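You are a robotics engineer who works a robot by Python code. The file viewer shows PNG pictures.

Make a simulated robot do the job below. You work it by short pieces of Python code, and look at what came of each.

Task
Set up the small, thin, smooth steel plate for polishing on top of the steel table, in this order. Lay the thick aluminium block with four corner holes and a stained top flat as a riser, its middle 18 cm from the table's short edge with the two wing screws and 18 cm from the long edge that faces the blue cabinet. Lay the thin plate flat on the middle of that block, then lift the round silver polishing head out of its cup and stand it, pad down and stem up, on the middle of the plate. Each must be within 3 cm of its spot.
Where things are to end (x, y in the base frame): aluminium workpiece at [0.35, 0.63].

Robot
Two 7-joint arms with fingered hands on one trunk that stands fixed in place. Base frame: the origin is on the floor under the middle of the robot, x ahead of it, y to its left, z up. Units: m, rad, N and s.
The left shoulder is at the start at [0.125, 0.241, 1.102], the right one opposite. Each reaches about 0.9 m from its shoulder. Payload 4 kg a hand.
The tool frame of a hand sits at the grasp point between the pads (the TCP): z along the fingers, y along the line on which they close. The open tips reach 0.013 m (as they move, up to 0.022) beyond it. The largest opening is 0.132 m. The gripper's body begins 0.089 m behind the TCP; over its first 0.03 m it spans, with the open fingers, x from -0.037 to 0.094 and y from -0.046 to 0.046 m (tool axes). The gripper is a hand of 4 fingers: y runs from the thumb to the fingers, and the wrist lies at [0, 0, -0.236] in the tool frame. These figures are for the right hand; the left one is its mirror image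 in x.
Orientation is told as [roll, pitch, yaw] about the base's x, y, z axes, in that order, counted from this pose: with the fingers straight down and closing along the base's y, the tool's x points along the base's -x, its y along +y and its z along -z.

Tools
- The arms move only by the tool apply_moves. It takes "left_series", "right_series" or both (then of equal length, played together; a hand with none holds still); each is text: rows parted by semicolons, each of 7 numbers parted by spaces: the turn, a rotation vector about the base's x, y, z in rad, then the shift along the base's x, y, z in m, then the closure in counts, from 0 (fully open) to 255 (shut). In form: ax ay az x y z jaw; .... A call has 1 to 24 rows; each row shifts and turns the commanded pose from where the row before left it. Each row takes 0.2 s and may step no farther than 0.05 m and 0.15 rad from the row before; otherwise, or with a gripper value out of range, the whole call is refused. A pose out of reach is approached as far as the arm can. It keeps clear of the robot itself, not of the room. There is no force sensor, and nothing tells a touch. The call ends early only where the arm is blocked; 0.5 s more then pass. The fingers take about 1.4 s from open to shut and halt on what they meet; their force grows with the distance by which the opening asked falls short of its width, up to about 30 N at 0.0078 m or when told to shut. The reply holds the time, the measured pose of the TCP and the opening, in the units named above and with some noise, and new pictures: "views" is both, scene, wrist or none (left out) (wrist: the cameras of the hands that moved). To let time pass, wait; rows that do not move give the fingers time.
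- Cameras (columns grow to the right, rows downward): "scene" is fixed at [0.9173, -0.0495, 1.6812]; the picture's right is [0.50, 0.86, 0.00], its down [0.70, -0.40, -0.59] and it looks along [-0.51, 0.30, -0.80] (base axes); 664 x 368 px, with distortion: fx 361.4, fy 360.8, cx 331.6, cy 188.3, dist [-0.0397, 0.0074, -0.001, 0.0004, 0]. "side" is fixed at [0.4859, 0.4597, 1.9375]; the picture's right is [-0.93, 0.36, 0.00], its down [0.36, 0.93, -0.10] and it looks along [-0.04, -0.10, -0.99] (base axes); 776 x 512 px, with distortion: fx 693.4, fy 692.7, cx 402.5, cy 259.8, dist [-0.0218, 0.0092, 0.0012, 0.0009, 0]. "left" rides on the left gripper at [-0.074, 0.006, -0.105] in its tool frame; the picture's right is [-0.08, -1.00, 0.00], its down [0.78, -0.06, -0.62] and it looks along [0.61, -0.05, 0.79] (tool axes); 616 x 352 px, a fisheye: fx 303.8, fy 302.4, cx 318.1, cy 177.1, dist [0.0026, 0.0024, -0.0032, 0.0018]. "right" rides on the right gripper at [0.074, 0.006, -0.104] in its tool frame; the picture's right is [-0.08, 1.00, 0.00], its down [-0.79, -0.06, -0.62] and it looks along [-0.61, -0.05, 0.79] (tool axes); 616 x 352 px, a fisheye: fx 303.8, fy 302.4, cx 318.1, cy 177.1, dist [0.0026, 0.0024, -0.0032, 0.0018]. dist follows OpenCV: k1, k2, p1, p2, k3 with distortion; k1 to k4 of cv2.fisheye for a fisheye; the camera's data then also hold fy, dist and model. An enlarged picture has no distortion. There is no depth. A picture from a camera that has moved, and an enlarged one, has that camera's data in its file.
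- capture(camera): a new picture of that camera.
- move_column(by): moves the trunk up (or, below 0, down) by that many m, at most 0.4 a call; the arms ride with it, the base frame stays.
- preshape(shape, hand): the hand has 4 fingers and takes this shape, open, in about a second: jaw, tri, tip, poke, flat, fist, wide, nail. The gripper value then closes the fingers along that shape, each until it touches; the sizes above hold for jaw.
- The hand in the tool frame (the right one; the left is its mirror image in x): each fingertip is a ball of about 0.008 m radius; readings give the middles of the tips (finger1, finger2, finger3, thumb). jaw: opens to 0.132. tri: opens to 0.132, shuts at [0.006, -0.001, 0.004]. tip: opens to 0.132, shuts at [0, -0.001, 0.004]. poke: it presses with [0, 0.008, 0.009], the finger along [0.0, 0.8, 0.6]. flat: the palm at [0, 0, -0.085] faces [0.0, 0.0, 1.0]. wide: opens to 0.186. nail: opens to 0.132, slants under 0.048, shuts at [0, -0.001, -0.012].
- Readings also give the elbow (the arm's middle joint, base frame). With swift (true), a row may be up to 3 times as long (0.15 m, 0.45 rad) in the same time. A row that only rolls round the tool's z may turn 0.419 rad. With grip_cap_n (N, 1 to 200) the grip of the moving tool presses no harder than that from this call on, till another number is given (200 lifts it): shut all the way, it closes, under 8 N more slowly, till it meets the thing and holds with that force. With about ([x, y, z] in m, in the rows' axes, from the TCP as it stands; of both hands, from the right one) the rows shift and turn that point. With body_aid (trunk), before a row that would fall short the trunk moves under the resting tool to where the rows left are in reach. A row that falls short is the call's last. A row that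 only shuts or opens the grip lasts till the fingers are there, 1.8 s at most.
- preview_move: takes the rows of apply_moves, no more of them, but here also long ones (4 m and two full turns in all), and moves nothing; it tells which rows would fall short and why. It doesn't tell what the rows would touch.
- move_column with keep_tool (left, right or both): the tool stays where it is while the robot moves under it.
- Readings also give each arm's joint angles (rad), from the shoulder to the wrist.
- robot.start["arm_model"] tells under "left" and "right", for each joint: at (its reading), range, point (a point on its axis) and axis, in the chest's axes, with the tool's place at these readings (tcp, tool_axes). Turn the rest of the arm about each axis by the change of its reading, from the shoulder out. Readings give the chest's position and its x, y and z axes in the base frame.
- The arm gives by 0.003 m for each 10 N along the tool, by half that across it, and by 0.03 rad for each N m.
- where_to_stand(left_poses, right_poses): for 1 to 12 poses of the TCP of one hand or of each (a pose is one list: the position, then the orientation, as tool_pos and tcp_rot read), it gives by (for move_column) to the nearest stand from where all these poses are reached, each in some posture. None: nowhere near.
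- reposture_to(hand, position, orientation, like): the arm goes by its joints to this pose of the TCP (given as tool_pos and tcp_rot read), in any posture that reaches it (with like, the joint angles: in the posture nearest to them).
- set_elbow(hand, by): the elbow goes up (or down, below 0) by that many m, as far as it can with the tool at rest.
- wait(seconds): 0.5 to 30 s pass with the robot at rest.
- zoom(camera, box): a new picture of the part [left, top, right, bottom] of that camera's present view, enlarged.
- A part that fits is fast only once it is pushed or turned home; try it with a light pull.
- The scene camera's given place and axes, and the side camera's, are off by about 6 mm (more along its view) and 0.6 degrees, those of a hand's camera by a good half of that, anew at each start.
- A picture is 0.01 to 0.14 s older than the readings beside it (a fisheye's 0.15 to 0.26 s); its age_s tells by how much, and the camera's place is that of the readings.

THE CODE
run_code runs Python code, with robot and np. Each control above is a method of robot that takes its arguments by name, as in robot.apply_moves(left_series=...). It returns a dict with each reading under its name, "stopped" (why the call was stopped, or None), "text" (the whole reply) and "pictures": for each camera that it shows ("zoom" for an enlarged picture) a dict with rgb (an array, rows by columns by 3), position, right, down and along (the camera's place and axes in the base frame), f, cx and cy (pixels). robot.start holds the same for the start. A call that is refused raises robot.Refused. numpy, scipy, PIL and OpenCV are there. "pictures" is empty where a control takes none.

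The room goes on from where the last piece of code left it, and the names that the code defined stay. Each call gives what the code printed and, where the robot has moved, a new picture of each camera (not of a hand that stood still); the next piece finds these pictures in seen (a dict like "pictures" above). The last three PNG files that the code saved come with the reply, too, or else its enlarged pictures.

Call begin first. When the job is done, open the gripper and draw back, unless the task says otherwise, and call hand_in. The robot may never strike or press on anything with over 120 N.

Request:
begin()

```text
The code runs in /workdir/runs/start0.
time: 0.0
left_tool_pos: [0.3953, 0.4522, 1.0635]
left_tcp_rot: [0.0, 0.001, 0.001]
left_finger_gap: 0.1319
left_shape: jaw
left_fingertips: [[-0.0232, 0.0734, 0.0045], [0.0004, 0.0743, 0.0048], [0.0231, 0.0741, 0.0052], [0.0007, -0.0763, 0.0046]]
left_joint angles: [2.96, -0.298, -1.096, 2.047, 0.606, -1.19, 0.29]
left_elbow: [0.2925, 0.1673, 1.3941]
right_tool_pos: [0.4903, 0.0799, 1.1528]
right_tcp_rot: [-0.002, -0.001, -0.001]
right_finger_gap: 0.1318
right_shape: jaw
right_fingertips: [[0.0231, 0.0743, 0.0047], [-0.0001, 0.0745, 0.0044], [-0.0227, 0.0743, 0.0049], [-0.0003, -0.076, 0.0042]]
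right_joint angles: [2.93, -0.11, 0.993, 1.29, -0.367, -1.478, -0.585]
right_elbow: [0.3046, -0.18, 1.3876]
trunk travel left (down, up): [-0.119, 0.233]
chest position: [0.1075, -0.0001, 1.1081]
chest axes: [[0.9562, 0.0, -0.2928], [0.0, 1.0, 0.0], [0.2928, 0.0, 0.9562]]
at 0 s; pictures: scene, right, left, side
```

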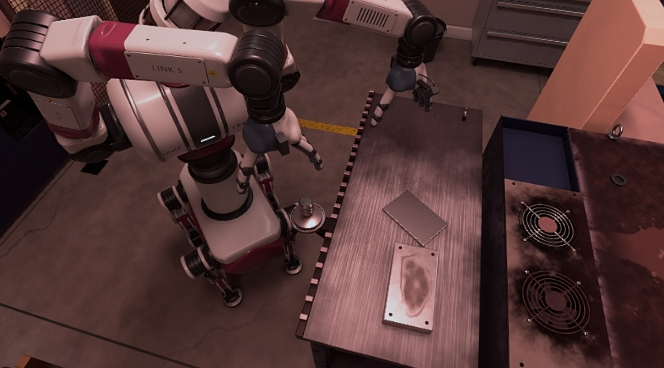

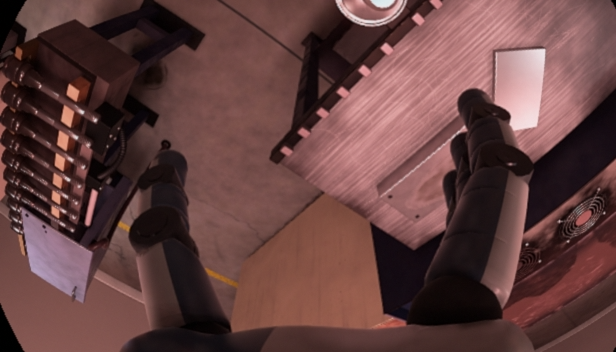

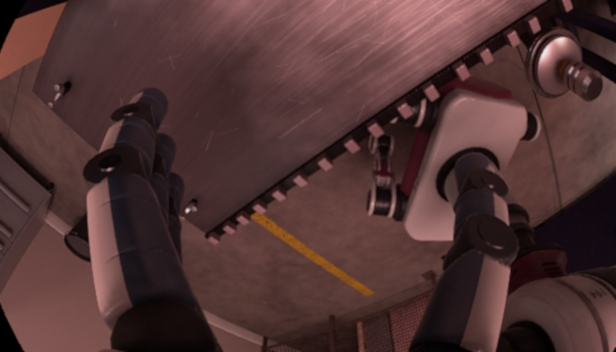

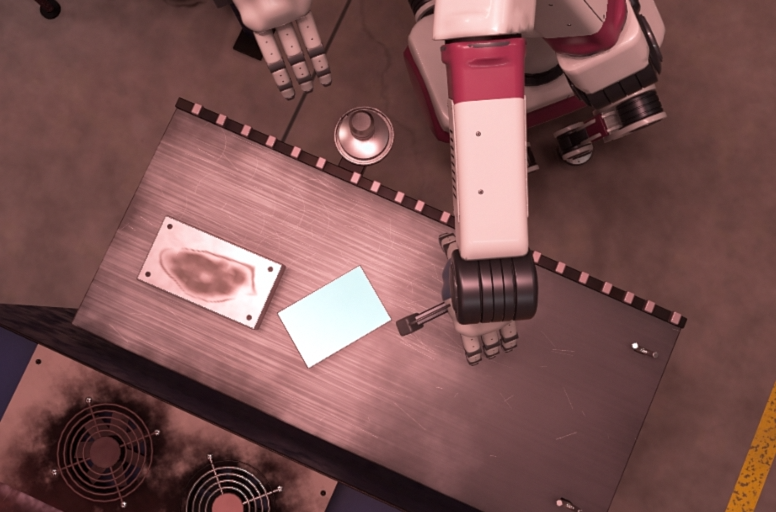

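```python
import json
s=robot.start
for k,v in s.items():
    if k not in('pictures','text'): print(k, v)
for c,p in s['pictures'].items():
    print(c,{k:(v if k!='rgb' else v.shape) for k,v in p.items()})
from PIL import Image
z=robot.zoom(camera='side',box=[120,190,420,390]); Image.fromarray(z['pictures']['zoom']['rgb']).save('a.png')
print({k:(v if k!='rgb' else v.shape) for k,v in z['pictures']['zoom'].items()})
z=robot.zoom(camera='scene',box=[350,170,480,350]); Image.fromarray(z['pictures']['zoom']['rgb']).save('b.png')
z=robot.zoom(camera='scene',box=[270,180,350,250]); Image.fromarray(z['pictures']['zoom']['rgb']).save('c.png')
```

```text
stopped None
time 0.0
left_tool_pos [0.3953, 0.4522, 1.0635]
left_tcp_rot [0.0, 0.001, 0.001]
left_finger_gap 0.1319
left_shape jaw
left_fingertips [[-0.0232, 0.0734, 0.0045], [0.0004, 0.0743, 0.0048], [0.0231, 0.0741, 0.0052], [0.0007, -0.0763, 0.0046]]
left_joint angles [2.96, -0.298, -1.096, 2.047, 0.606, -1.19, 0.29]
left_elbow [0.2925, 0.1673, 1.3941]
right_tool_pos [0.4903, 0.0799, 1.1528]
right_tcp_rot [-0.002, -0.001, -0.001]
right_finger_gap 0.1318
right_shape jaw
right_fingertips [[0.0231, 0.0743, 0.0047], [-0.0001, 0.0745, 0.0044], [-0.0227, 0.0743, 0.0049], [-0.0003, -0.076, 0.0042]]
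right_joint angles [2.93, -0.11, 0.993, 1.29, -0.367, -1.478, -0.585]
right_elbow [0.3046, -0.18, 1.3876]
trunk travel left (down, up) [-0.119, 0.233]
chest position [0.1075, -0.0001, 1.1081]
chest axes [[0.9562, 0.0, -0.2928], [0.0, 1.0, 0.0], [0.2928, 0.0, 0.9562]]
arm_model {'left': {'at': [2.96008, -0.29845, -1.09554, 2.04779, 0.60598, -1.19101, 0.29007], 'range': [[-1.15192, 2.96706], [-0.40143, 2.56563], [-2.56563, 2.56563], [0.03491, 2.51327], [-2.86234, 2.86234], [-2.00713, 2.00713], [-3.00197, 3.00197]], 'point': [[0.02, 0.1702, 0.0], [0.02, 0.2412, 0.0], [0.0378, 0.2109, 0.0968], [0.0944, 0.1661, 0.3279], [0.1427, 0.2603, 0.3277], [0.2208, 0.452, 0.2682], [0.2369, 0.452, 0.2156]], 'axis': [[0.0, -1.0, 0.0], [-0.9836, 0.0, 0.1806], [-0.1726, 0.2941, -0.9401], [-0.8502, 0.4374, 0.2929], [-0.3625, -0.89, 0.2766], [0.9162, -0.286, 0.2806], [-0.2928, 0.0, 0.9562]], 'slides': [False, False, False, False, False, False, False], 'tcp': [0.29, 0.452, 0.0422], 'tool_axes': [[-0.9562, 0.0, -0.2928], [0.0, 1.0, 0.0], [0.2928, 0.0, -0.9562]]}, 'right': {'at': [2.92988, -0.10978, 0.99239, 1.2891, -0.36582, -1.47829, -0.58451], 'range': [[-1.15192, 2.96706], [-0.40143, 2.56563], [-2.56563, 2.56563], [0.03491, 2.51327], [-2.86234, 2.86234], [-2.00713, 2.00713], [-3.00197, 3.00197]], 'point': [[0.02, -0.1702, 0.0], [0.02, -0.2412, 0.0], [0.0415, -0.2299, 0.1001], [0.1073, -0.1783, 0.3273], [0.1652, -0.098, 0.3649], [0.2843, 0.0808, 0.3808], [0.3004, 0.0808, 0.3282]], 'axis': [[0.0, -1.0, 0.0], [0.9777, 0.0, -0.2101], [0.2088, 0.1095, 0.9718], [-0.8312, 0.5434, 0.1174], [0.553, 0.8299, 0.0736], [0.7967, -0.5526, 0.2447], [0.2938, 0.0004, -0.9559]], 'slides': [False, False, False, False, False, False, False], 'tcp': [0.3537, 0.0809, 0.1548], 'tool_axes': [[-0.9559, 0.0009, -0.2938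], [0.0007, 1.0, 0.0007], [0.2938, 0.0004, -0.9559]]}}
scene {'position': array([ 0.9173, -0.0495,  1.6812]), 'right': array([0.5029, 0.8643, 0.    ]), 'down': array([ 0.6954, -0.4046, -0.5938]), 'along': array([-0.5133,  0.2987, -0.8046]), 'f': 361.4, 'cx': 331.6, 'cy': 188.3, 'fy': 360.8, 'dist': array([-0.0397,  0.0074, -0.001 ,  0.0004,  0.    ]), 'model': 'radial', 'age_s': 0.076, 'rgb': (368, 664, 3)}
right {'position': array([0.4164, 0.0854, 1.2567]), 'right': array([7.850e-02, 9.969e-01, 3.000e-04]), 'down': array([ 0.7842, -0.0619,  0.6175]), 'along': array([ 0.6156, -0.0483, -0.7866]), 'f': 303.8, 'cx': 318.1, 'cy': 177.1, 'fy': 302.4, 'dist': array([ 0.0026,  0.0024, -0.0032,  0.0018]), 'model': 'fisheye', 'age_s': 0.234, 'rgb': (352, 616, 3)}
left {'position': array([0.4698, 0.4576, 1.1674]), 'right': array([ 0.0774, -0.997 ,  0.0013]), 'down': array([-0.7848, -0.0601,  0.6168]), 'along': array([-0.6149, -0.0488, -0.7871]), 'f': 303.8, 'cx': 318.1, 'cy': 177.1, 'fy': 302.4, 'dist': array([ 0.0026,  0.0024, -0.0032,  0.0018]), 'model': 'fisheye', 'age_s': 0.215, 'rgb': (352, 616, 3)}
side {'position': array([0.4859, 0.4597, 1.9375]), 'right': array([-0.9341,  0.357 ,  0.    ]), 'down': array([ 0.3551,  0.9291, -0.1031]), 'along': array([-0.0368, -0.0963, -0.9947]), 'f': 693.4, 'cx': 402.5, 'cy': 259.8, 'fy': 692.7, 'dist': array([-0.0218,  0.0092,  0.0012,  0.0009,  0.    ]), 'model': 'radial', 'age_s': 0.052, 'rgb': (512, 776, 3)}
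{'position': array([0.4859, 0.4597, 1.9375]), 'right': array([-0.9341,  0.357 ,  0.    ]), 'down': array([ 0.3551,  0.9291, -0.1031]), 'along': array([-0.0368, -0.0963, -0.9947]), 'f': 1769.1, 'cx': 727.7, 'cy': 179.5, 'age_s': 0.052, 'rgb': (513, 776, 3)}
at 0 s; pictures: a.png, b.png, c.png
```

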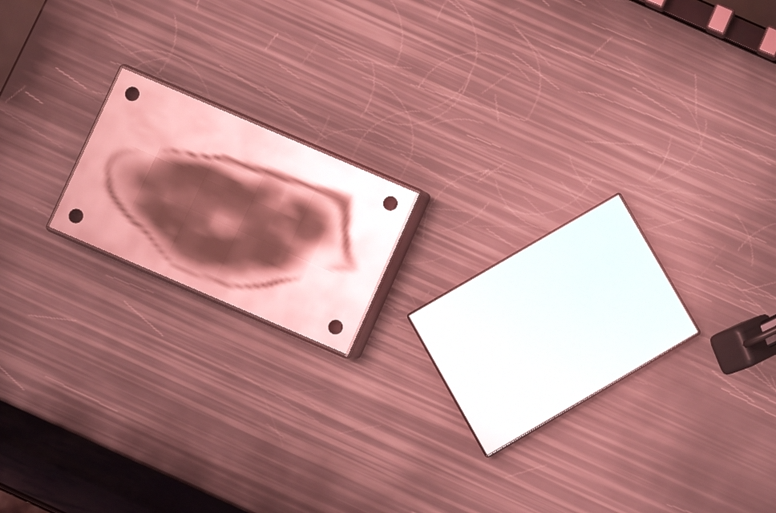

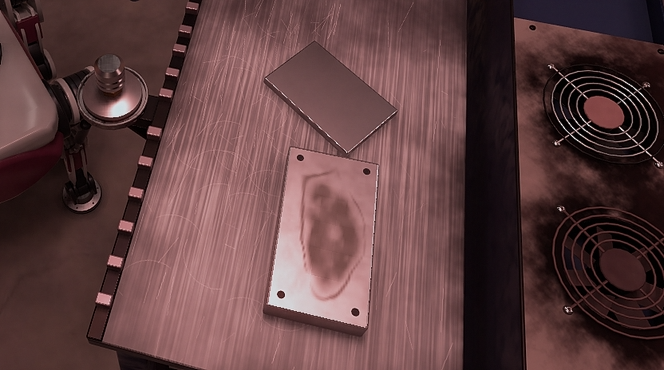

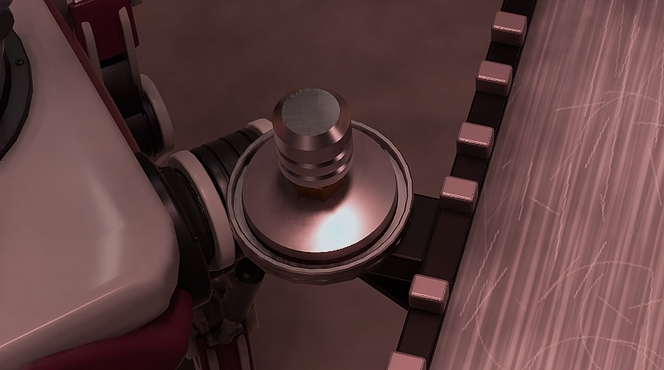

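```python
import cv2
from scipy.spatial.transform import Rotation as Rot
np.set_printoptions(precision=4,suppress=True)
def Kof(p): return np.array([[p['f'],0,p['cx']],[0,p.get('fy',p['f']),p['cy']],[0,0,1.]])
def Rof(p):
    R=np.array([p['right'],p['down'],p['along']],float).T
    u,_,vt=np.linalg.svd(R); return u@vt
def ray(p,uv):
    uv=np.array(uv,float).reshape(1,1,2); K=Kof(p)
    if p.get('model')=='fisheye': n=cv2.fisheye.undistortPoints(uv,K,np.array(p['dist'],float))
    elif p.get('model')=='radial': n=cv2.undistortPoints(uv,K,np.array(p['dist'],float))
    else: n=cv2.undistortPoints(uv,K,None)
    d=Rof(p)@np.array([*n.ravel(),1.]); return np.array(p['position'],float),d/np.linalg.norm(d)
def onz(p,uv,z):
    o,d=ray(p,uv); return o+d*(z-o[2])/d[2]
def proj(p,X):
    X=np.atleast_2d(np.array(X,float)); c=(X-p['position'])@Rof(p); K=Kof(p)
    if p.get('model')=='fisheye': r,_=cv2.fisheye.projectPoints(c.reshape(-1,1,3),np.zeros(3),np.zeros(3),K,np.array(p['dist'],float))
    else: r,_=cv2.projectPoints(c.reshape(-1,1,3),np.zeros(3),np.zeros(3),K,np.array(p['dist'],float) if p.get('model')=='radial' else None)
    return r.reshape(-1,2)
def tri(*obs):
    A=np.zeros((3,3));b=np.zeros(3);rs=[]
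    for p,uv in obs:
        o,d=ray(p,uv);M=np.eye(3)-np.outer(d,d);A+=M;b+=M@o;rs.append((o,M))
    X=np.linalg.solve(A,b); return X,[round(float(np.linalg.norm(M@(X-o))),4) for o,M in rs]
def zoom(cam,box,name=None):
    p=robot.zoom(camera=cam,box=box)['pictures']['zoom']
    if name: Image.fromarray(p['rgb']).save(name)
    return p
A=zoom('side',[120,190,420,390]);B=zoom('scene',[350,170,480,350]);C=zoom('scene',[270,180,350,250])
for n,a,b in [('hole1',(132,94),(280.5,294.5)),('hole2',(76,216),(355,312)),('hole3',(335,327),(366.5,171.5)),('hole4',(390,203),(300,157.5)),
 ('p1',(408,316),(347,152)),('p2',(487,455),(397,110)),('p3',(698,333),(315,41)),('p4',(619,194),(264,79))]:
    print(n,*tri((A,a),(B,b)))
S=s['pictures']
for n,a,b in [('tabcorner near robot/right',(177,107),(304,338)),('wingA',(635,345),(389,96)),('wingB',(559,503),(465,110)),('corner left',(684,322),(373,92))]:
    print(n,*tri((S['side'],a),(S['scene'],b)))
D=zoom('side',[310,85,420,195],'a.png')
E=zoom('scene',[360,70,500,150],'b.png')
F=zoom('side',[480,290,720,512],'c.png')
```

```text
hole1 [0.7671 0.183  0.881 ] [0.0038, 0.0038]
hole2 [0.8222 0.2407 0.8815] [0.0036, 0.0036]
hole3 [0.7    0.3584 0.879 ] [0.0036, 0.0036]
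hole4 [0.6444 0.3005 0.8787] [0.004, 0.004]
p1 [0.6607 0.3659 0.8567] [0.0037, 0.0037]
p2 [0.6449 0.4618 0.8552] [0.0038, 0.0038]
p3 [0.4996 0.439  0.8523] [0.0042, 0.0042]
p4 [0.5148 0.3416 0.85  ] [0.0042, 0.0042]
tabcorner near robot/right [ 0.7044 -0.0049  0.8467] [0.0079, 0.0079]
wingA [0.169  0.6061 0.8867] [0.004, 0.004]
wingB [0.3614 0.7738 0.8965] [0.0002, 0.0002]
corner left [0.0691 0.6102 0.8345] [0.0077, 0.0077]
at 0 s; pictures: a.png, b.png, c.png
```

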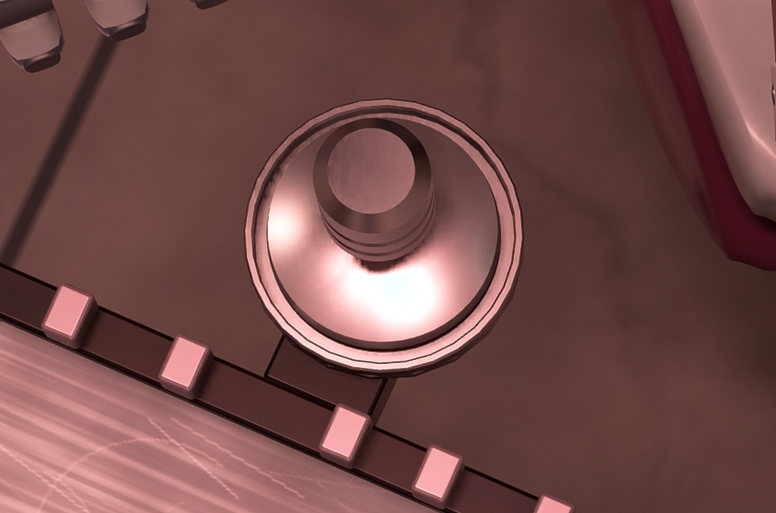

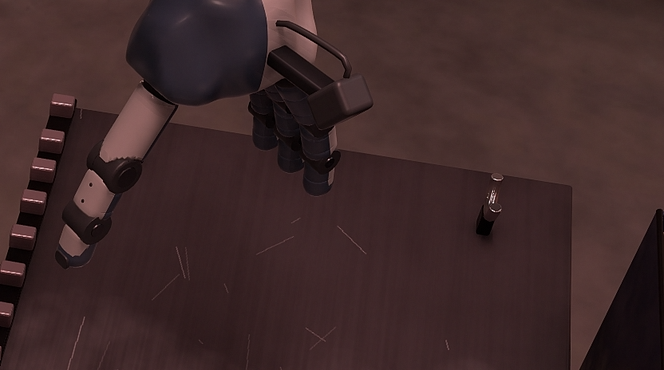

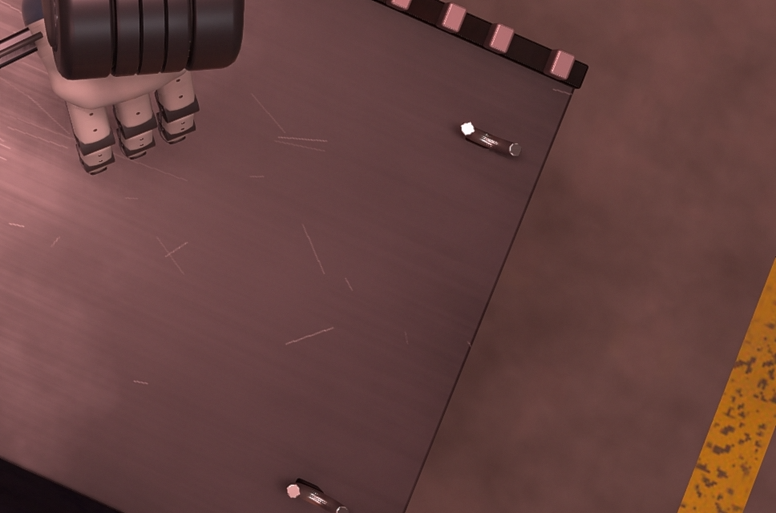

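```python
zt=0.85
for n,p,uv in [('side corner',F,(574,88)),('side edge',F,(405,512)),('scene corner far',E,(572,186)),('scene corner near',E,(80,109)),('scene long',E,(568,370)),('side long',F,(0,459)),('side long',F,(122,512)),
  ('sideR1',S['side'],(177,107)),('sideR2',S['side'],(73,323)),('scene long',B,(464,200)),('scene long',B,(462,370))]:
    print(n,onz(p,uv,zt))
for n,uv in [('b1',(122,65)),('b2',(47,229)),('b3',(349,357)),('b4',(421,192))]:
    print(n,onz(A,uv,0.88))
for n,uv in [('b1',(263,304)),('b2',(367,327)),('b3',(380,163)),('b4',(290,146))]:
    print(n,onz(B,uv,0.88))
print('stem top',tri((D,(371,170)),(C,(311,111))))
print('cup rim',tri((D,(384,236)),(C,(320,198))))
print('disc',tri((D,(383,229)),(C,(320,191))))
```

```text
side corner [0.0771 0.6103 0.85  ]
side edge [0.2919 0.8268 0.85  ]
scene corner far [0.3592 0.875  0.85  ]
scene corner near [0.1002 0.6069 0.85  ]
scene long [0.4951 0.739  0.85  ]
side long [0.5296 0.6995 0.85  ]
side long [0.4666 0.76   0.85  ]
sideR1 [ 0.6982 -0.0091  0.85  ]
sideR2 [0.9647 0.2626 0.85  ]
scene long [0.784  0.4533 0.85  ]
scene long [0.9251 0.3142 0.85  ]
b1 [0.7642 0.1614 0.88  ]
b2 [0.8384 0.2395 0.88  ]
b3 [0.6951 0.376  0.88  ]
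b4 [0.6215 0.2986 0.88  ]
b1 [0.7686 0.1636 0.88  ]
b2 [0.8432 0.2447 0.88  ]
b3 [0.7025 0.3816 0.88  ]
b4 [0.6291 0.3013 0.88  ]
stem top (array([0.4357, 0.1499, 0.9303]), [0.0055, 0.0055])
cup rim (array([0.436 , 0.1495, 0.8525]), [0.006, 0.006])
disc (array([0.4361, 0.1494, 0.8597]), [0.0064, 0.0064])
at 0 s; pictures: none, as the robot has not moved
```

```python
R0=np.diag([-1.,1,-1])
def Rm(rpy): return Rot.from_euler('xyz',rpy).as_matrix()@R0
def rpy_of(R): return Rot.from_matrix(R@R0.T).as_euler('xyz')
st=dict(robot.start); jaw={'left':0,'right':0}
def upd(r):
    global st
    for k,v in r.items():
        if k not in('pictures',): st[k]=v
    return r
def pose(h): return np.array(st[h+'_tool_pos'],float),Rm(st[h+'_tcp_rot'])
def rows_to(p0,Ra,p1,Rb,j,step=0.04,rstep=0.12):
    dp=np.array(p1)-p0; rv=Rot.from_matrix(Rb@Ra.T).as_rotvec()
    n=max(1,int(np.ceil(max(np.linalg.norm(dp)/step,np.linalg.norm(rv)/rstep))))
    return [list(rv/n)+list(dp/n)+[j]]*n
def txt(rows): return '; '.join(' '.join('%.5f'%v for v in r[:6])+' %d'%r[6] for r in rows)
def show(h):
    print(h,'t',st['time'],'pos',st[h+'_tool_pos'],'rot',st[h+'_tcp_rot'],'gap',st[h+'_finger_gap'],'elbow',st[h+'_elbow'],'q',st[h+'_joint angles'],'stopped',st['stopped'])
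def play(h,rows,views='none',**kw):
    r=None
    for i in range(0,len(rows),24):
        r=upd(robot.apply_moves(**{h+'_series':txt(rows[i:i+24])},views=views,**kw))
        if r['stopped']: print('STOP',r['stopped']); break
    jaw[h]=rows[-1][6]
    return r
def goto(h,p,rpy=None,j=None,step=0.04,rstep=0.12,**kw):
    p0,Ra=pose(h); Rb=Ra if rpy is None else Rm(rpy)
    r=play(h,rows_to(p0,Ra,p,Rb,jaw[h] if j is None else j,step,rstep),**kw); show(h); return r
def rel(h,d,j=None,step=0.04,rv=(0,0,0),rstep=0.12,**kw):
    d=np.array(d,float);rv=np.array(rv,float)
    n=max(1,int(np.ceil(max(np.linalg.norm(d)/step,np.linalg.norm(rv)/rstep)-1e-9)))
    r=play(h,[list(rv/n)+list(d/n)+[jaw[h] if j is None else j]]*n,**kw); show(h); return r
def prev(h,wps):
    p0,Ra=pose(h);rows=[]
    for p,rpy in wps:
        Rb=Rm(rpy);rows+=rows_to(p0,Ra,p,Rb,jaw[h],10,3.1);p0=np.array(p,float);Ra=Rb
    r=robot.preview_move(**{h+'_series':txt(rows)});print(r['text']);return r
def cap(c,name=None):
    p=robot.capture(camera=c)['pictures'][c]
    if name: Image.fromarray(p['rgb']).save(name)
    return p
yb=np.radians(-44)
prev('left',[((0.58,0.40,1.05),(0,0,yb/2)),((0.733,0.271,1.0),(0,0,yb)),((0.733,0.271,0.865),(0,0,yb)),((0.733,0.271,0.95),(0,0,yb)),((0.35,0.63,0.95),(0,0,yb)),((0.35,0.63,0.865),(0,0,yb))])
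prev('right',[((0.45,-0.2,1.2),(0,0,0))])
print(robot.where_to_stand(left_poses=[[0.733,0.271,0.865,0,0,yb],[0.35,0.63,0.865,0,0,yb],[0.35,0.63,1.0,0,0,yb]])['text'])
```

```text
every row is in reach
left fingertips at the last pose, as now bent (base frame): [[0.418, 0.667, 0.86], [0.402, 0.683, 0.86], [0.385, 0.699, 0.86], [0.298, 0.575, 0.861]]
every row is in reach
right fingertips at the last pose, as now bent (base frame): [[0.426, -0.125, 1.195], [0.449, -0.125, 1.195], [0.472, -0.125, 1.195], [0.449, -0.274, 1.195]]
by: 0.0
at 0 s; pictures: scene, side
```

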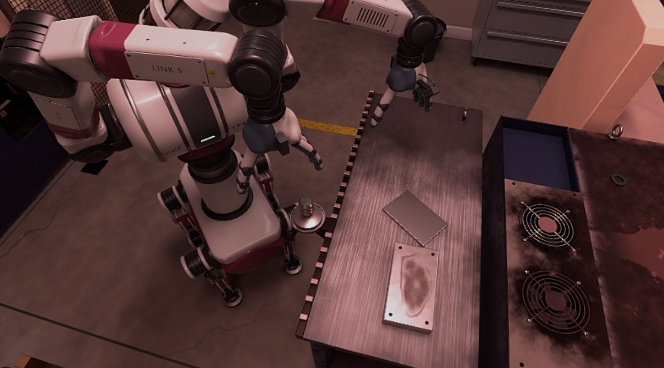

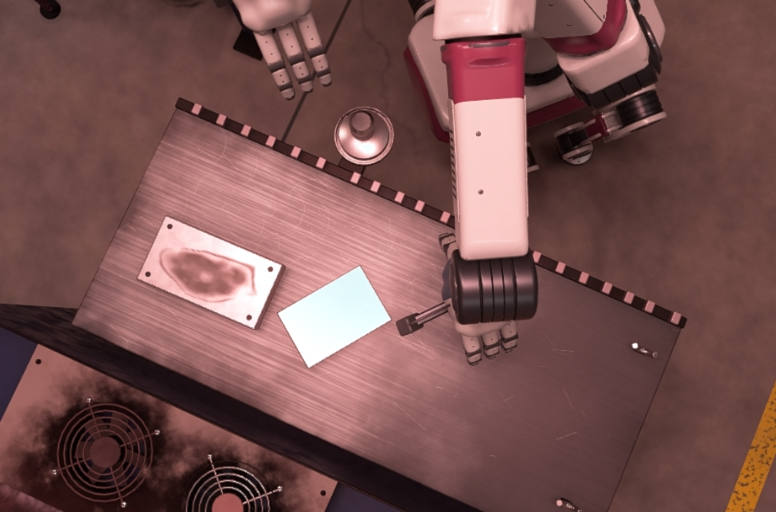

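```python
goto('right',(0.45,-0.18,1.2),(0,0,0))
goto('left',(0.58,0.40,1.03),(0,0,yb/2))
L1=cap('left'); SD1=cap('side');SC1=cap('scene'); st1=dict(st)
goto('left',(0.733,0.271,1.0),(0,0,yb))
L2=cap('left'); SD2=cap('side');SC2=cap('scene'); st2=dict(st)
def up(p,name,k=2):
    Image.fromarray(p['rgb']).resize((p['rgb'].shape[1]*k,p['rgb'].shape[0]*k),Image.LANCZOS).save(name)
up(L1,'a.png');up(L2,'b.png')
```

```text
right t 1.9 pos [0.4507, -0.1786, 1.2014] rot [0.006, -0.003, -0.001] gap 0.1318 elbow [0.2905, -0.4406, 1.332] q [2.834, 0.689, 1.351, 1.749, -0.768, -1.836, -0.482] stopped None
left t 3.4 pos [0.5812, 0.4005, 1.031] rot [-0.003, 0.001, -0.382] gap 0.1319 elbow [0.3591, 0.189, 1.3471] q [2.749, -0.22, -0.792, 1.569, 0.653, -1.241, 0.363] stopped None
left t 5.0 pos [0.7317, 0.2683, 0.9998] rot [0.004, 0.002, -0.775] gap 0.1319 elbow [0.4255, 0.1833, 1.2624] q [2.436, -0.211, -0.614, 0.892, 0.623, -1.408, 0.482] stopped None
at 5 s; pictures: scene, right, left, side, a.png, b.png
```

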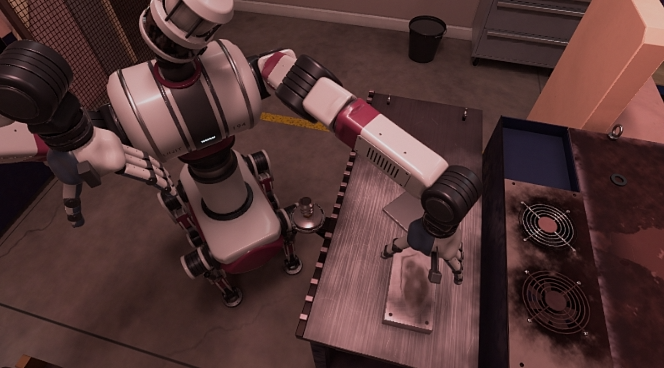

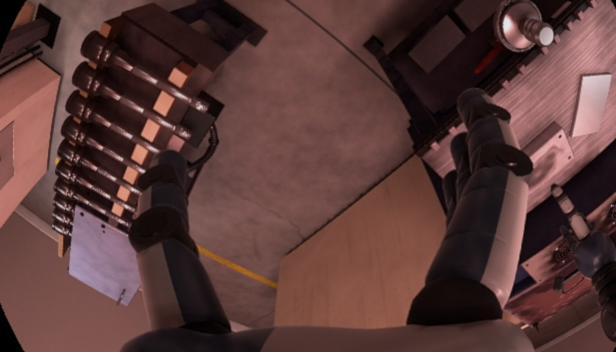

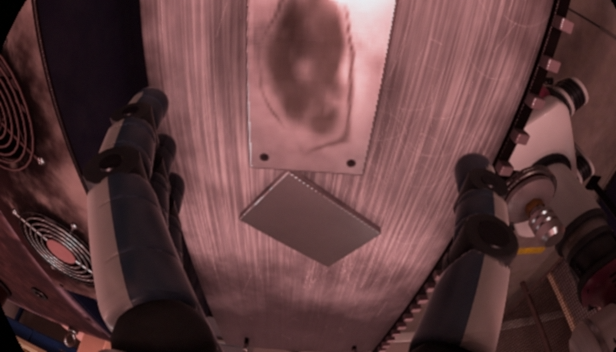

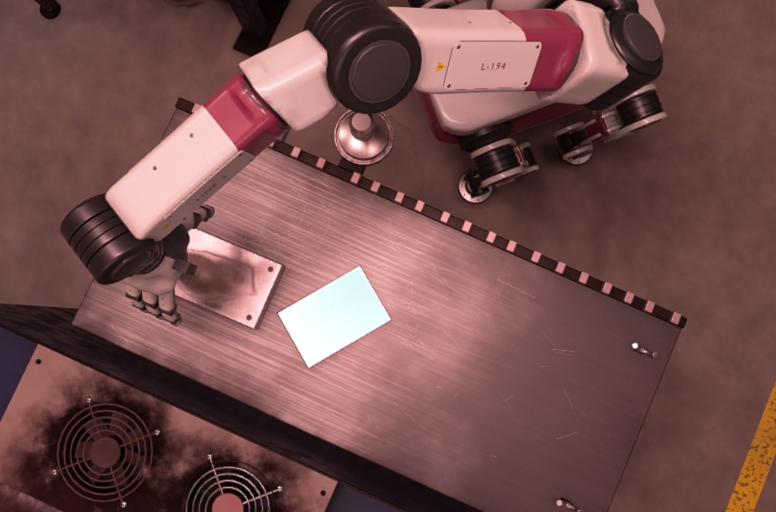

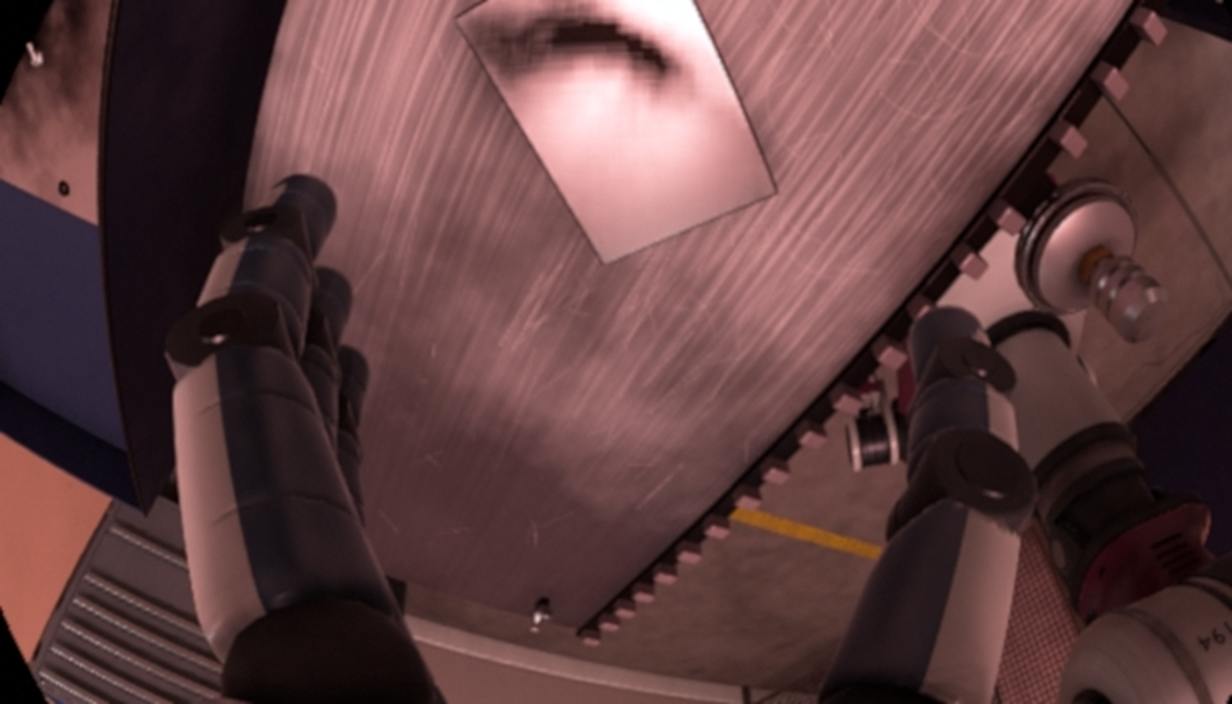

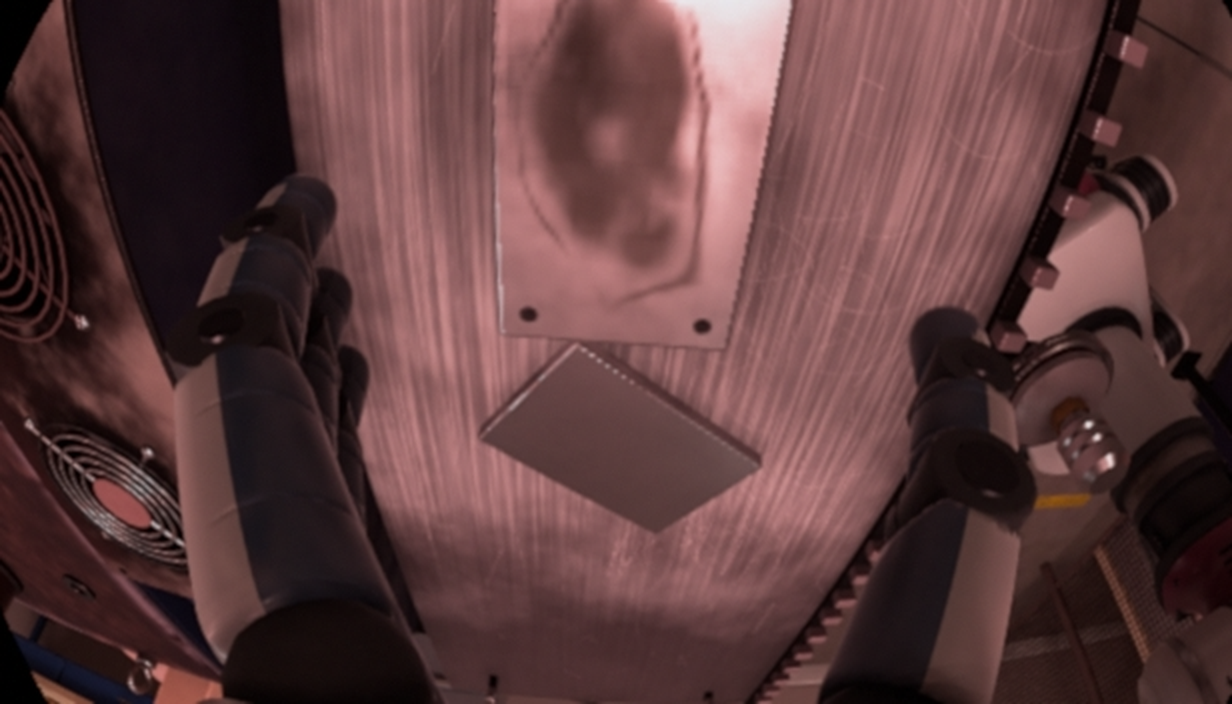

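```python
h=lambda u,v:((u-0.5)/2,(v-0.5)/2)
print('p3',tri((L1,h(606,263)),(L2,h(657,533))))
print('p4',tri((L1,h(776,192)),(L2,h(761,463))))
print('p2',tri((L1,h(457,19)),(L2,h(481,438))))
for z in(0.875,0.88,0.885):
  print(z,'hole3',onz(L2,h(528.5,314),z),'hole4',onz(L2,h(702.5,326),z), onz(L2,h(503,333),z),onz(L2,h(724,348),z))
print('stem',tri((L1,h(1139,308)),(L2,h(1100,462))))
Z1=zoom('left',[230,150,400,280],'a.png')
Z2=zoom('scene',[375,180,455,260],'b.png')
Z3=zoom('left',[480,140,600,260],'c.png')
```

```text
p3 (array([0.5039, 0.4405, 0.8497]), [0.0001, 0.0001])
p4 (array([0.5174, 0.3441, 0.8466]), [0.0004, 0.0004])
p2 (array([0.6503, 0.4626, 0.8504]), [0.0006, 0.0006])
0.875 hole3 [0.7038 0.3573 0.875 ] hole4 [0.6474 0.3002 0.875 ] [0.7041 0.3746 0.875 ] [0.6304 0.2998 0.875 ]
0.88 hole3 [0.7057 0.3543 0.88  ] hole4 [0.6506 0.2984 0.88  ] [0.706  0.3712 0.88  ] [0.6339 0.2981 0.88  ]
0.885 hole3 [0.7076 0.3513 0.885 ] hole4 [0.6537 0.2966 0.885 ] [0.7079 0.3678 0.885 ] [0.6375 0.2963 0.885 ]
stem (array([0.4364, 0.1521, 0.9157]), [0.001, 0.001])
at 5 s; pictures: a.png, b.png, c.png
```

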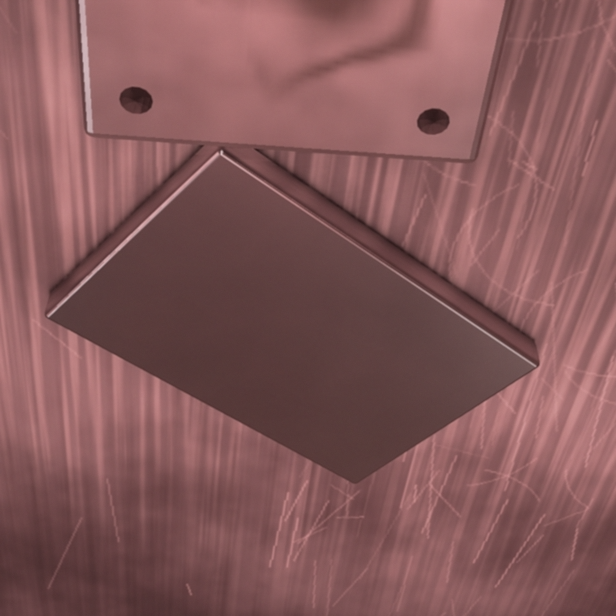

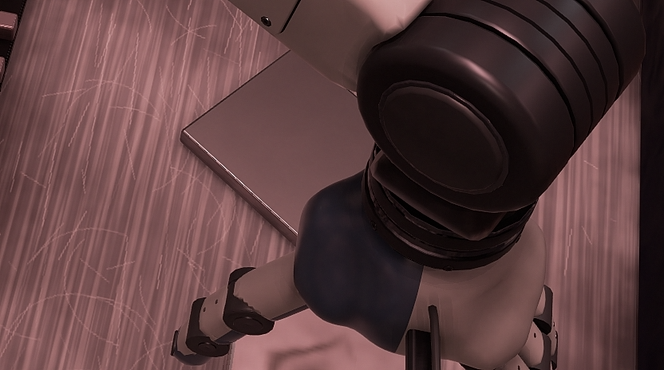

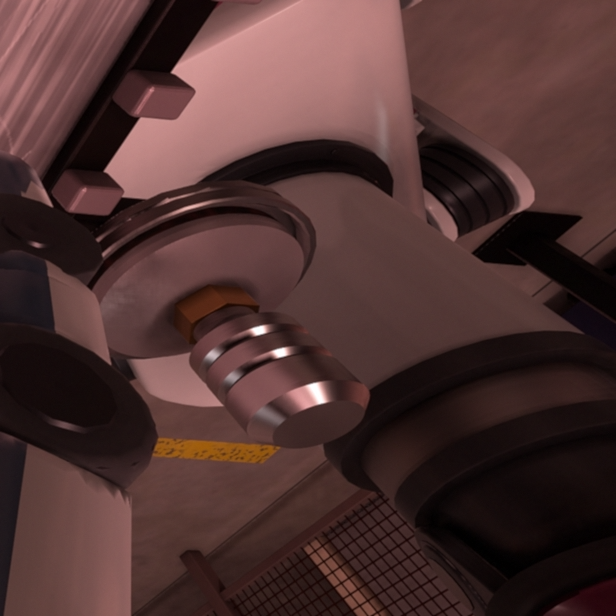

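```python
def vert(p,top,bot,ztop):
    X=onz(p,top,ztop);o,d=ray(p,bot);t=((X-o)[:2]@d[:2])/(d[:2]@d[:2]);return X,o+t*d
print(vert(Z1,(539,365),(536,340),0.85))
print(vert(Z1,(46,316),(50,293),0.85))
print(vert(Z2,(181,131),(181,143),0.85))
Z4=zoom('left',[200,0,440,200],'a.png')
goto('left',(0.80,0.20,1.0),(0,0,yb))
robot.wait(seconds=0.5)
Z5=zoom('left',[200,50,440,290],'b.png')
```

```text
(array([0.5167, 0.3441, 0.85  ]), array([0.5164, 0.3433, 0.8379]))
(array([0.6494, 0.464 , 0.85  ]), array([0.6502, 0.4645, 0.8389]))
(array([0.517 , 0.3452, 0.85  ]), array([0.518 , 0.3463, 0.8374]))
left t 6.5 pos [0.7749, 0.2234, 0.9977] rot [0.002, -0.005, -0.764] gap 0.1319 elbow [0.4595, 0.2231, 1.1852] q [2.176, -0.101, -0.618, 0.271, 0.623, -1.653, 0.75] stopped None
at 7 s; pictures: scene, left, side, a.png, b.png
```

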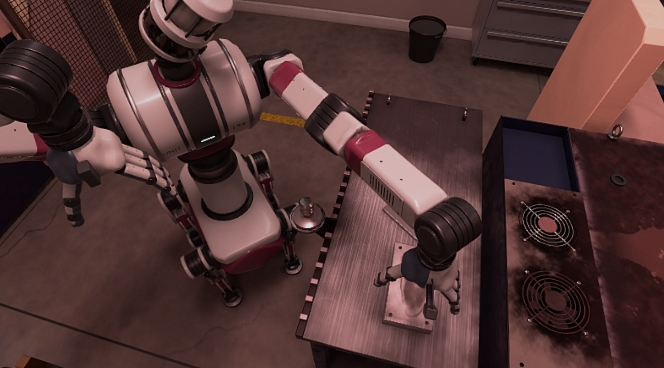

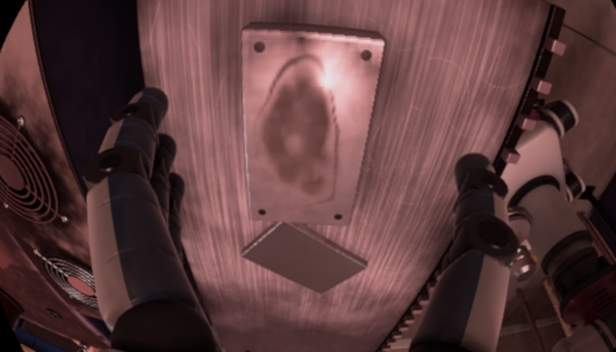

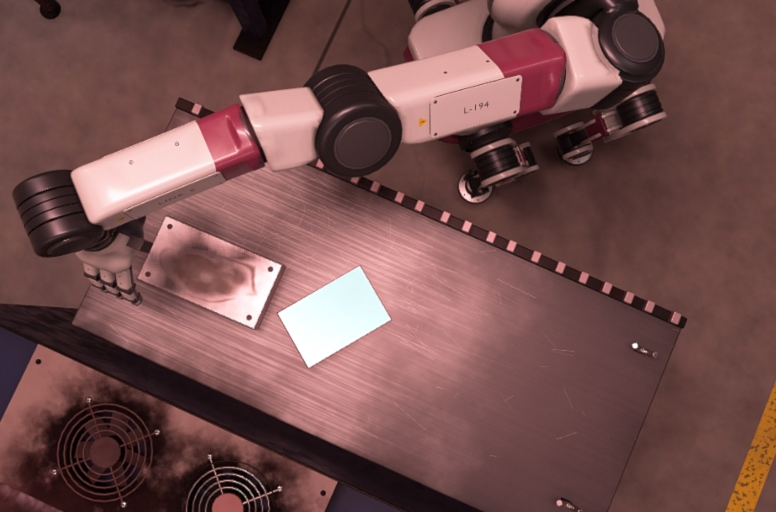

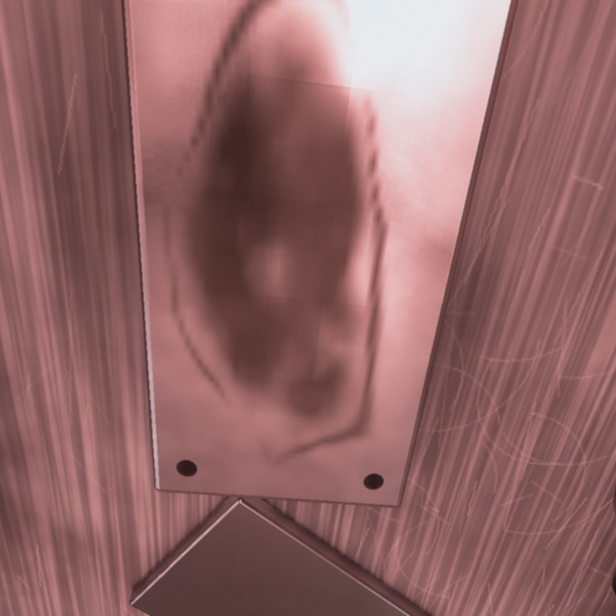

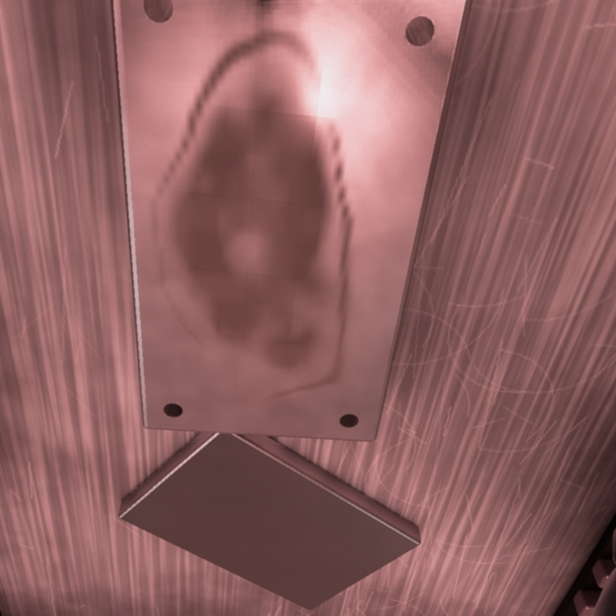

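```python
Z6=zoom('left',[220,5,410,110],'a.png')
print(tri((Z4,(186,468)),(Z5,(173,410))),tri((Z4,(373.5,481.5)),(Z5,(349,420.5))))
print(tri((Z1,(136,100)),(Z5,(173,410))),tri((Z1,(432.5,121)),(Z5,(349,420.5))))
print(tri((Z1,(539,365)),(Z5,(420,544))),tri((Z1,(46,316)),(Z5,(119,517))))
print(tri((A,(335,327)),(Z5,(173,410))),tri((A,(390,203)),(Z5,(349,420.5))),tri((A,(132,94)),(Z5,(419.5,31))))
```

```text
(array([0.7136, 0.3408, 0.9025]), [0.0001, 0.0001]) (array([0.6618, 0.2913, 0.8998]), [0.0004, 0.0004])
(array([0.7136, 0.3407, 0.9025]), [0.0, 0.0]) (array([0.6622, 0.2911, 0.9001]), [0.0005, 0.0005])
(array([0.5534, 0.3263, 0.8849]), [0.001, 0.001]) (array([0.6714, 0.4256, 0.8895]), [0.0002, 0.0002])
(array([0.6986, 0.3577, 0.88  ]), [0.0022, 0.0022]) (array([0.6428, 0.3004, 0.8797]), [0.0027, 0.0027]) (array([0.7647, 0.1826, 0.8818]), [0.0019, 0.0019])
at 7 s; pictures: a.png
```

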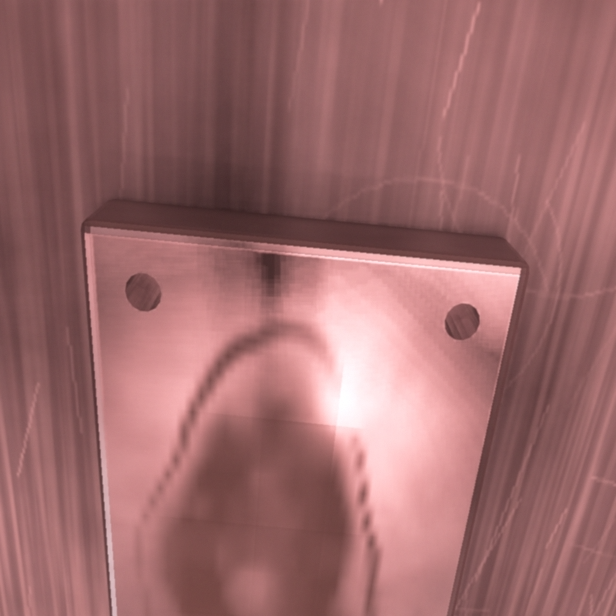

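```python
for n,p in [('L1',L1),('L2',L2),('Z1',Z1),('Z4',Z4),('Z5',Z5),('Z6',Z6)]:
    print(n,p['position'],p['along'],p['right'],p['f'],p['cx'],p['cy'],p['age_s'],p.get('fy'))
r=upd(robot.wait(seconds=0.5));show('left');print(r['text'])
```

```text
L1 [0.6521 0.3778 1.1345] [-0.5891  0.182  -0.7874] [-0.2998 -0.954   0.0039] 303.8 318.1 177.1 0.227 302.4
L2 [0.7906 0.219  1.1028] [-0.4723  0.3984 -0.7864] [-0.6408 -0.7678 -0.0042] 303.8 318.1 177.1 0.22 302.4
Z1 [0.7906 0.219  1.1028] [-0.4723  0.3984 -0.7864] [-0.6408 -0.7678 -0.0042] 1028.9 319.8 167.9 0.22 None
Z4 [0.7906 0.219  1.1028] [-0.4723  0.3984 -0.7864] [-0.6408 -0.7678 -0.0042] 647.0 302.2 510.7 0.22 None
Z5 [0.8323 0.1753 1.103 ] [-0.4721  0.3894 -0.791 ] [-0.6355 -0.7721 -0.0007] 692.2 302.2 328.2 0.204 None
Z6 [0.8323 0.1753 1.103 ] [-0.4721  0.3894 -0.791 ] [-0.6355 -0.7721 -0.0007] 843.8 318.7 683.8 0.204 None
left t 7.5 pos [0.7749, 0.2236, 0.9979] rot [0.002, -0.006, -0.765] gap 0.1319 elbow [0.4595, 0.2231, 1.1852] q [2.176, -0.101, -0.618, 0.271, 0.621, -1.653, 0.75] stopped None
time: 7.5
left_tool_pos: [0.7749, 0.2236, 0.9979]
left_tcp_rot: [0.002, -0.006, -0.765]
left_finger_gap: 0.1319
left_shape: jaw
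left_fingertips: [[-0.0232, 0.0734, 0.0045], [0.0004, 0.0743, 0.0048], [0.0231, 0.0741, 0.0052], [0.0007, -0.0763, 0.0046]]
left_joint angles: [2.176, -0.101, -0.618, 0.271, 0.621, -1.653, 0.75]
left_elbow: [0.4595, 0.2231, 1.1852]
right_tool_pos: [0.4508, -0.1788, 1.2014]
right_tcp_rot: [0.0, -0.003, 0.001]
right_finger_gap: 0.1318
right_shape: jaw
right_fingertips: [[0.0231, 0.0743, 0.0047], [-0.0001, 0.0745, 0.0044], [-0.0227, 0.0743, 0.0049], [-0.0003, -0.076, 0.0042]]
right_joint angles: [2.836, 0.686, 1.349, 1.747, -0.768, -1.838, -0.482]
right_elbow: [0.2938, -0.4353, 1.3304]
trunk travel left (down, up): [-0.119, 0.233]
chest position: [0.1062, -0.0008, 1.1073]
chest axes: [[0.9558, 0.0, -0.2941], [0.0, 1.0, 0.0], [0.2941, 0.0, 0.9558]]
at 8 s; pictures: scene, side
```

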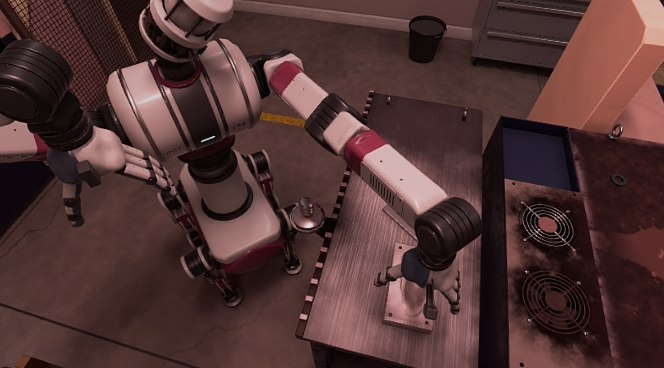

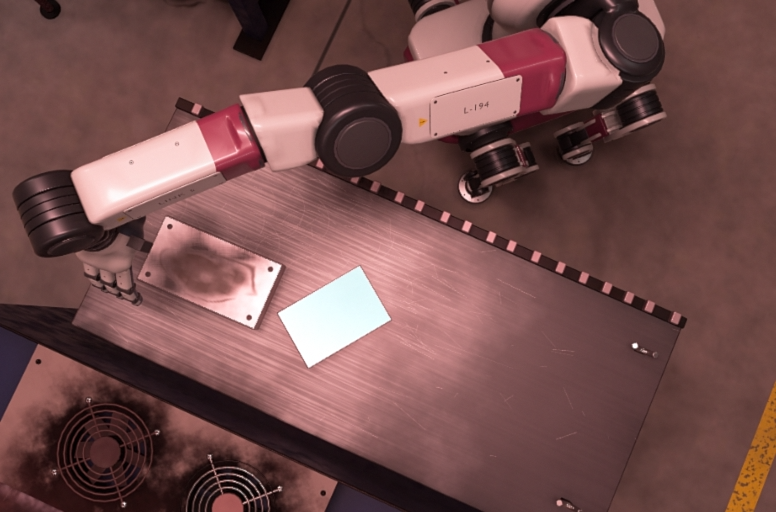

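```python
def settle(t=0.6): return upd(robot.wait(seconds=t))
def zbox(cam,X,m=15,name=None,minw=60):
    p=cap(cam);uv=proj(p,X);lo=uv.min(0)-m;hi=uv.max(0)+m
    H,W=p['rgb'].shape[:2]
    b=[max(0,int(lo[0])),max(0,int(lo[1])),min(W,int(hi[0])),min(H,int(hi[1]))]
    return zoom(cam,b,name)
PTS=np.array([[0.6607,0.3659,0.85],[0.6449,0.4618,0.85],[0.5,0.439,0.85],[0.5148,0.3416,0.85],[0.70,0.378,0.878],[0.625,0.30,0.878]])
goto('left',(0.733,0.271,1.0),(0,0,yb));settle();show('left')
V1=zbox('left',PTS,name='a.png')
goto('left',(0.66,0.34,1.0),(0,0,yb));settle();show('left')
V2=zbox('left',PTS,name='b.png')
goto('left',(0.68,0.42,1.0),(0,0,0));settle();show('left')
V3=zbox('left',PTS,name='c.png')
```

```text
left t 8.5 pos [0.7327, 0.2713, 1.0017] rot [0.005, -0.001, -0.772] gap 0.1319 elbow [0.4233, 0.1875, 1.265] q [2.44, -0.204, -0.604, 0.894, 0.613, -1.405, 0.482] stopped None
left t 9.1 pos [0.7328, 0.2714, 1.0013] rot [0.005, 0.003, -0.773] gap 0.1319 elbow [0.4233, 0.1875, 1.265] q [2.44, -0.206, -0.604, 0.892, 0.611, -1.407, 0.483] stopped None
left t 10.1 pos [0.66, 0.3413, 0.9998] rot [-0.005, -0.002, -0.766] gap 0.1319 elbow [0.3879, 0.1826, 1.3126] q [2.597, -0.208, -0.646, 1.307, 0.63, -1.25, 0.23] stopped None
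left t 10.7 pos [0.6593, 0.3403, 0.9996] rot [-0.006, 0.002, -0.764] gap 0.1319 elbow [0.3913, 0.1871, 1.3127] q [2.595, -0.209, -0.648, 1.302, 0.63, -1.253, 0.234] stopped None
left t 12.5 pos [0.6794, 0.4197, 1.0027] rot [0.002, -0.005, 0.0] gap 0.1319 elbow [0.4226, 0.2363, 1.2757] q [2.456, -0.087, -0.86, 1.08, 0.742, -1.377, 0.876] stopped None
left t 13.1 pos [0.6791, 0.4202, 1.0018] rot [0.003, -0.003, -0.005] gap 0.1319 elbow [0.4226, 0.2363, 1.2757] q [2.452, -0.086, -0.86, 1.077, 0.742, -1.377, 0.876] stopped None
at 13 s; pictures: scene, left, side, a.png, b.png, c.png
```

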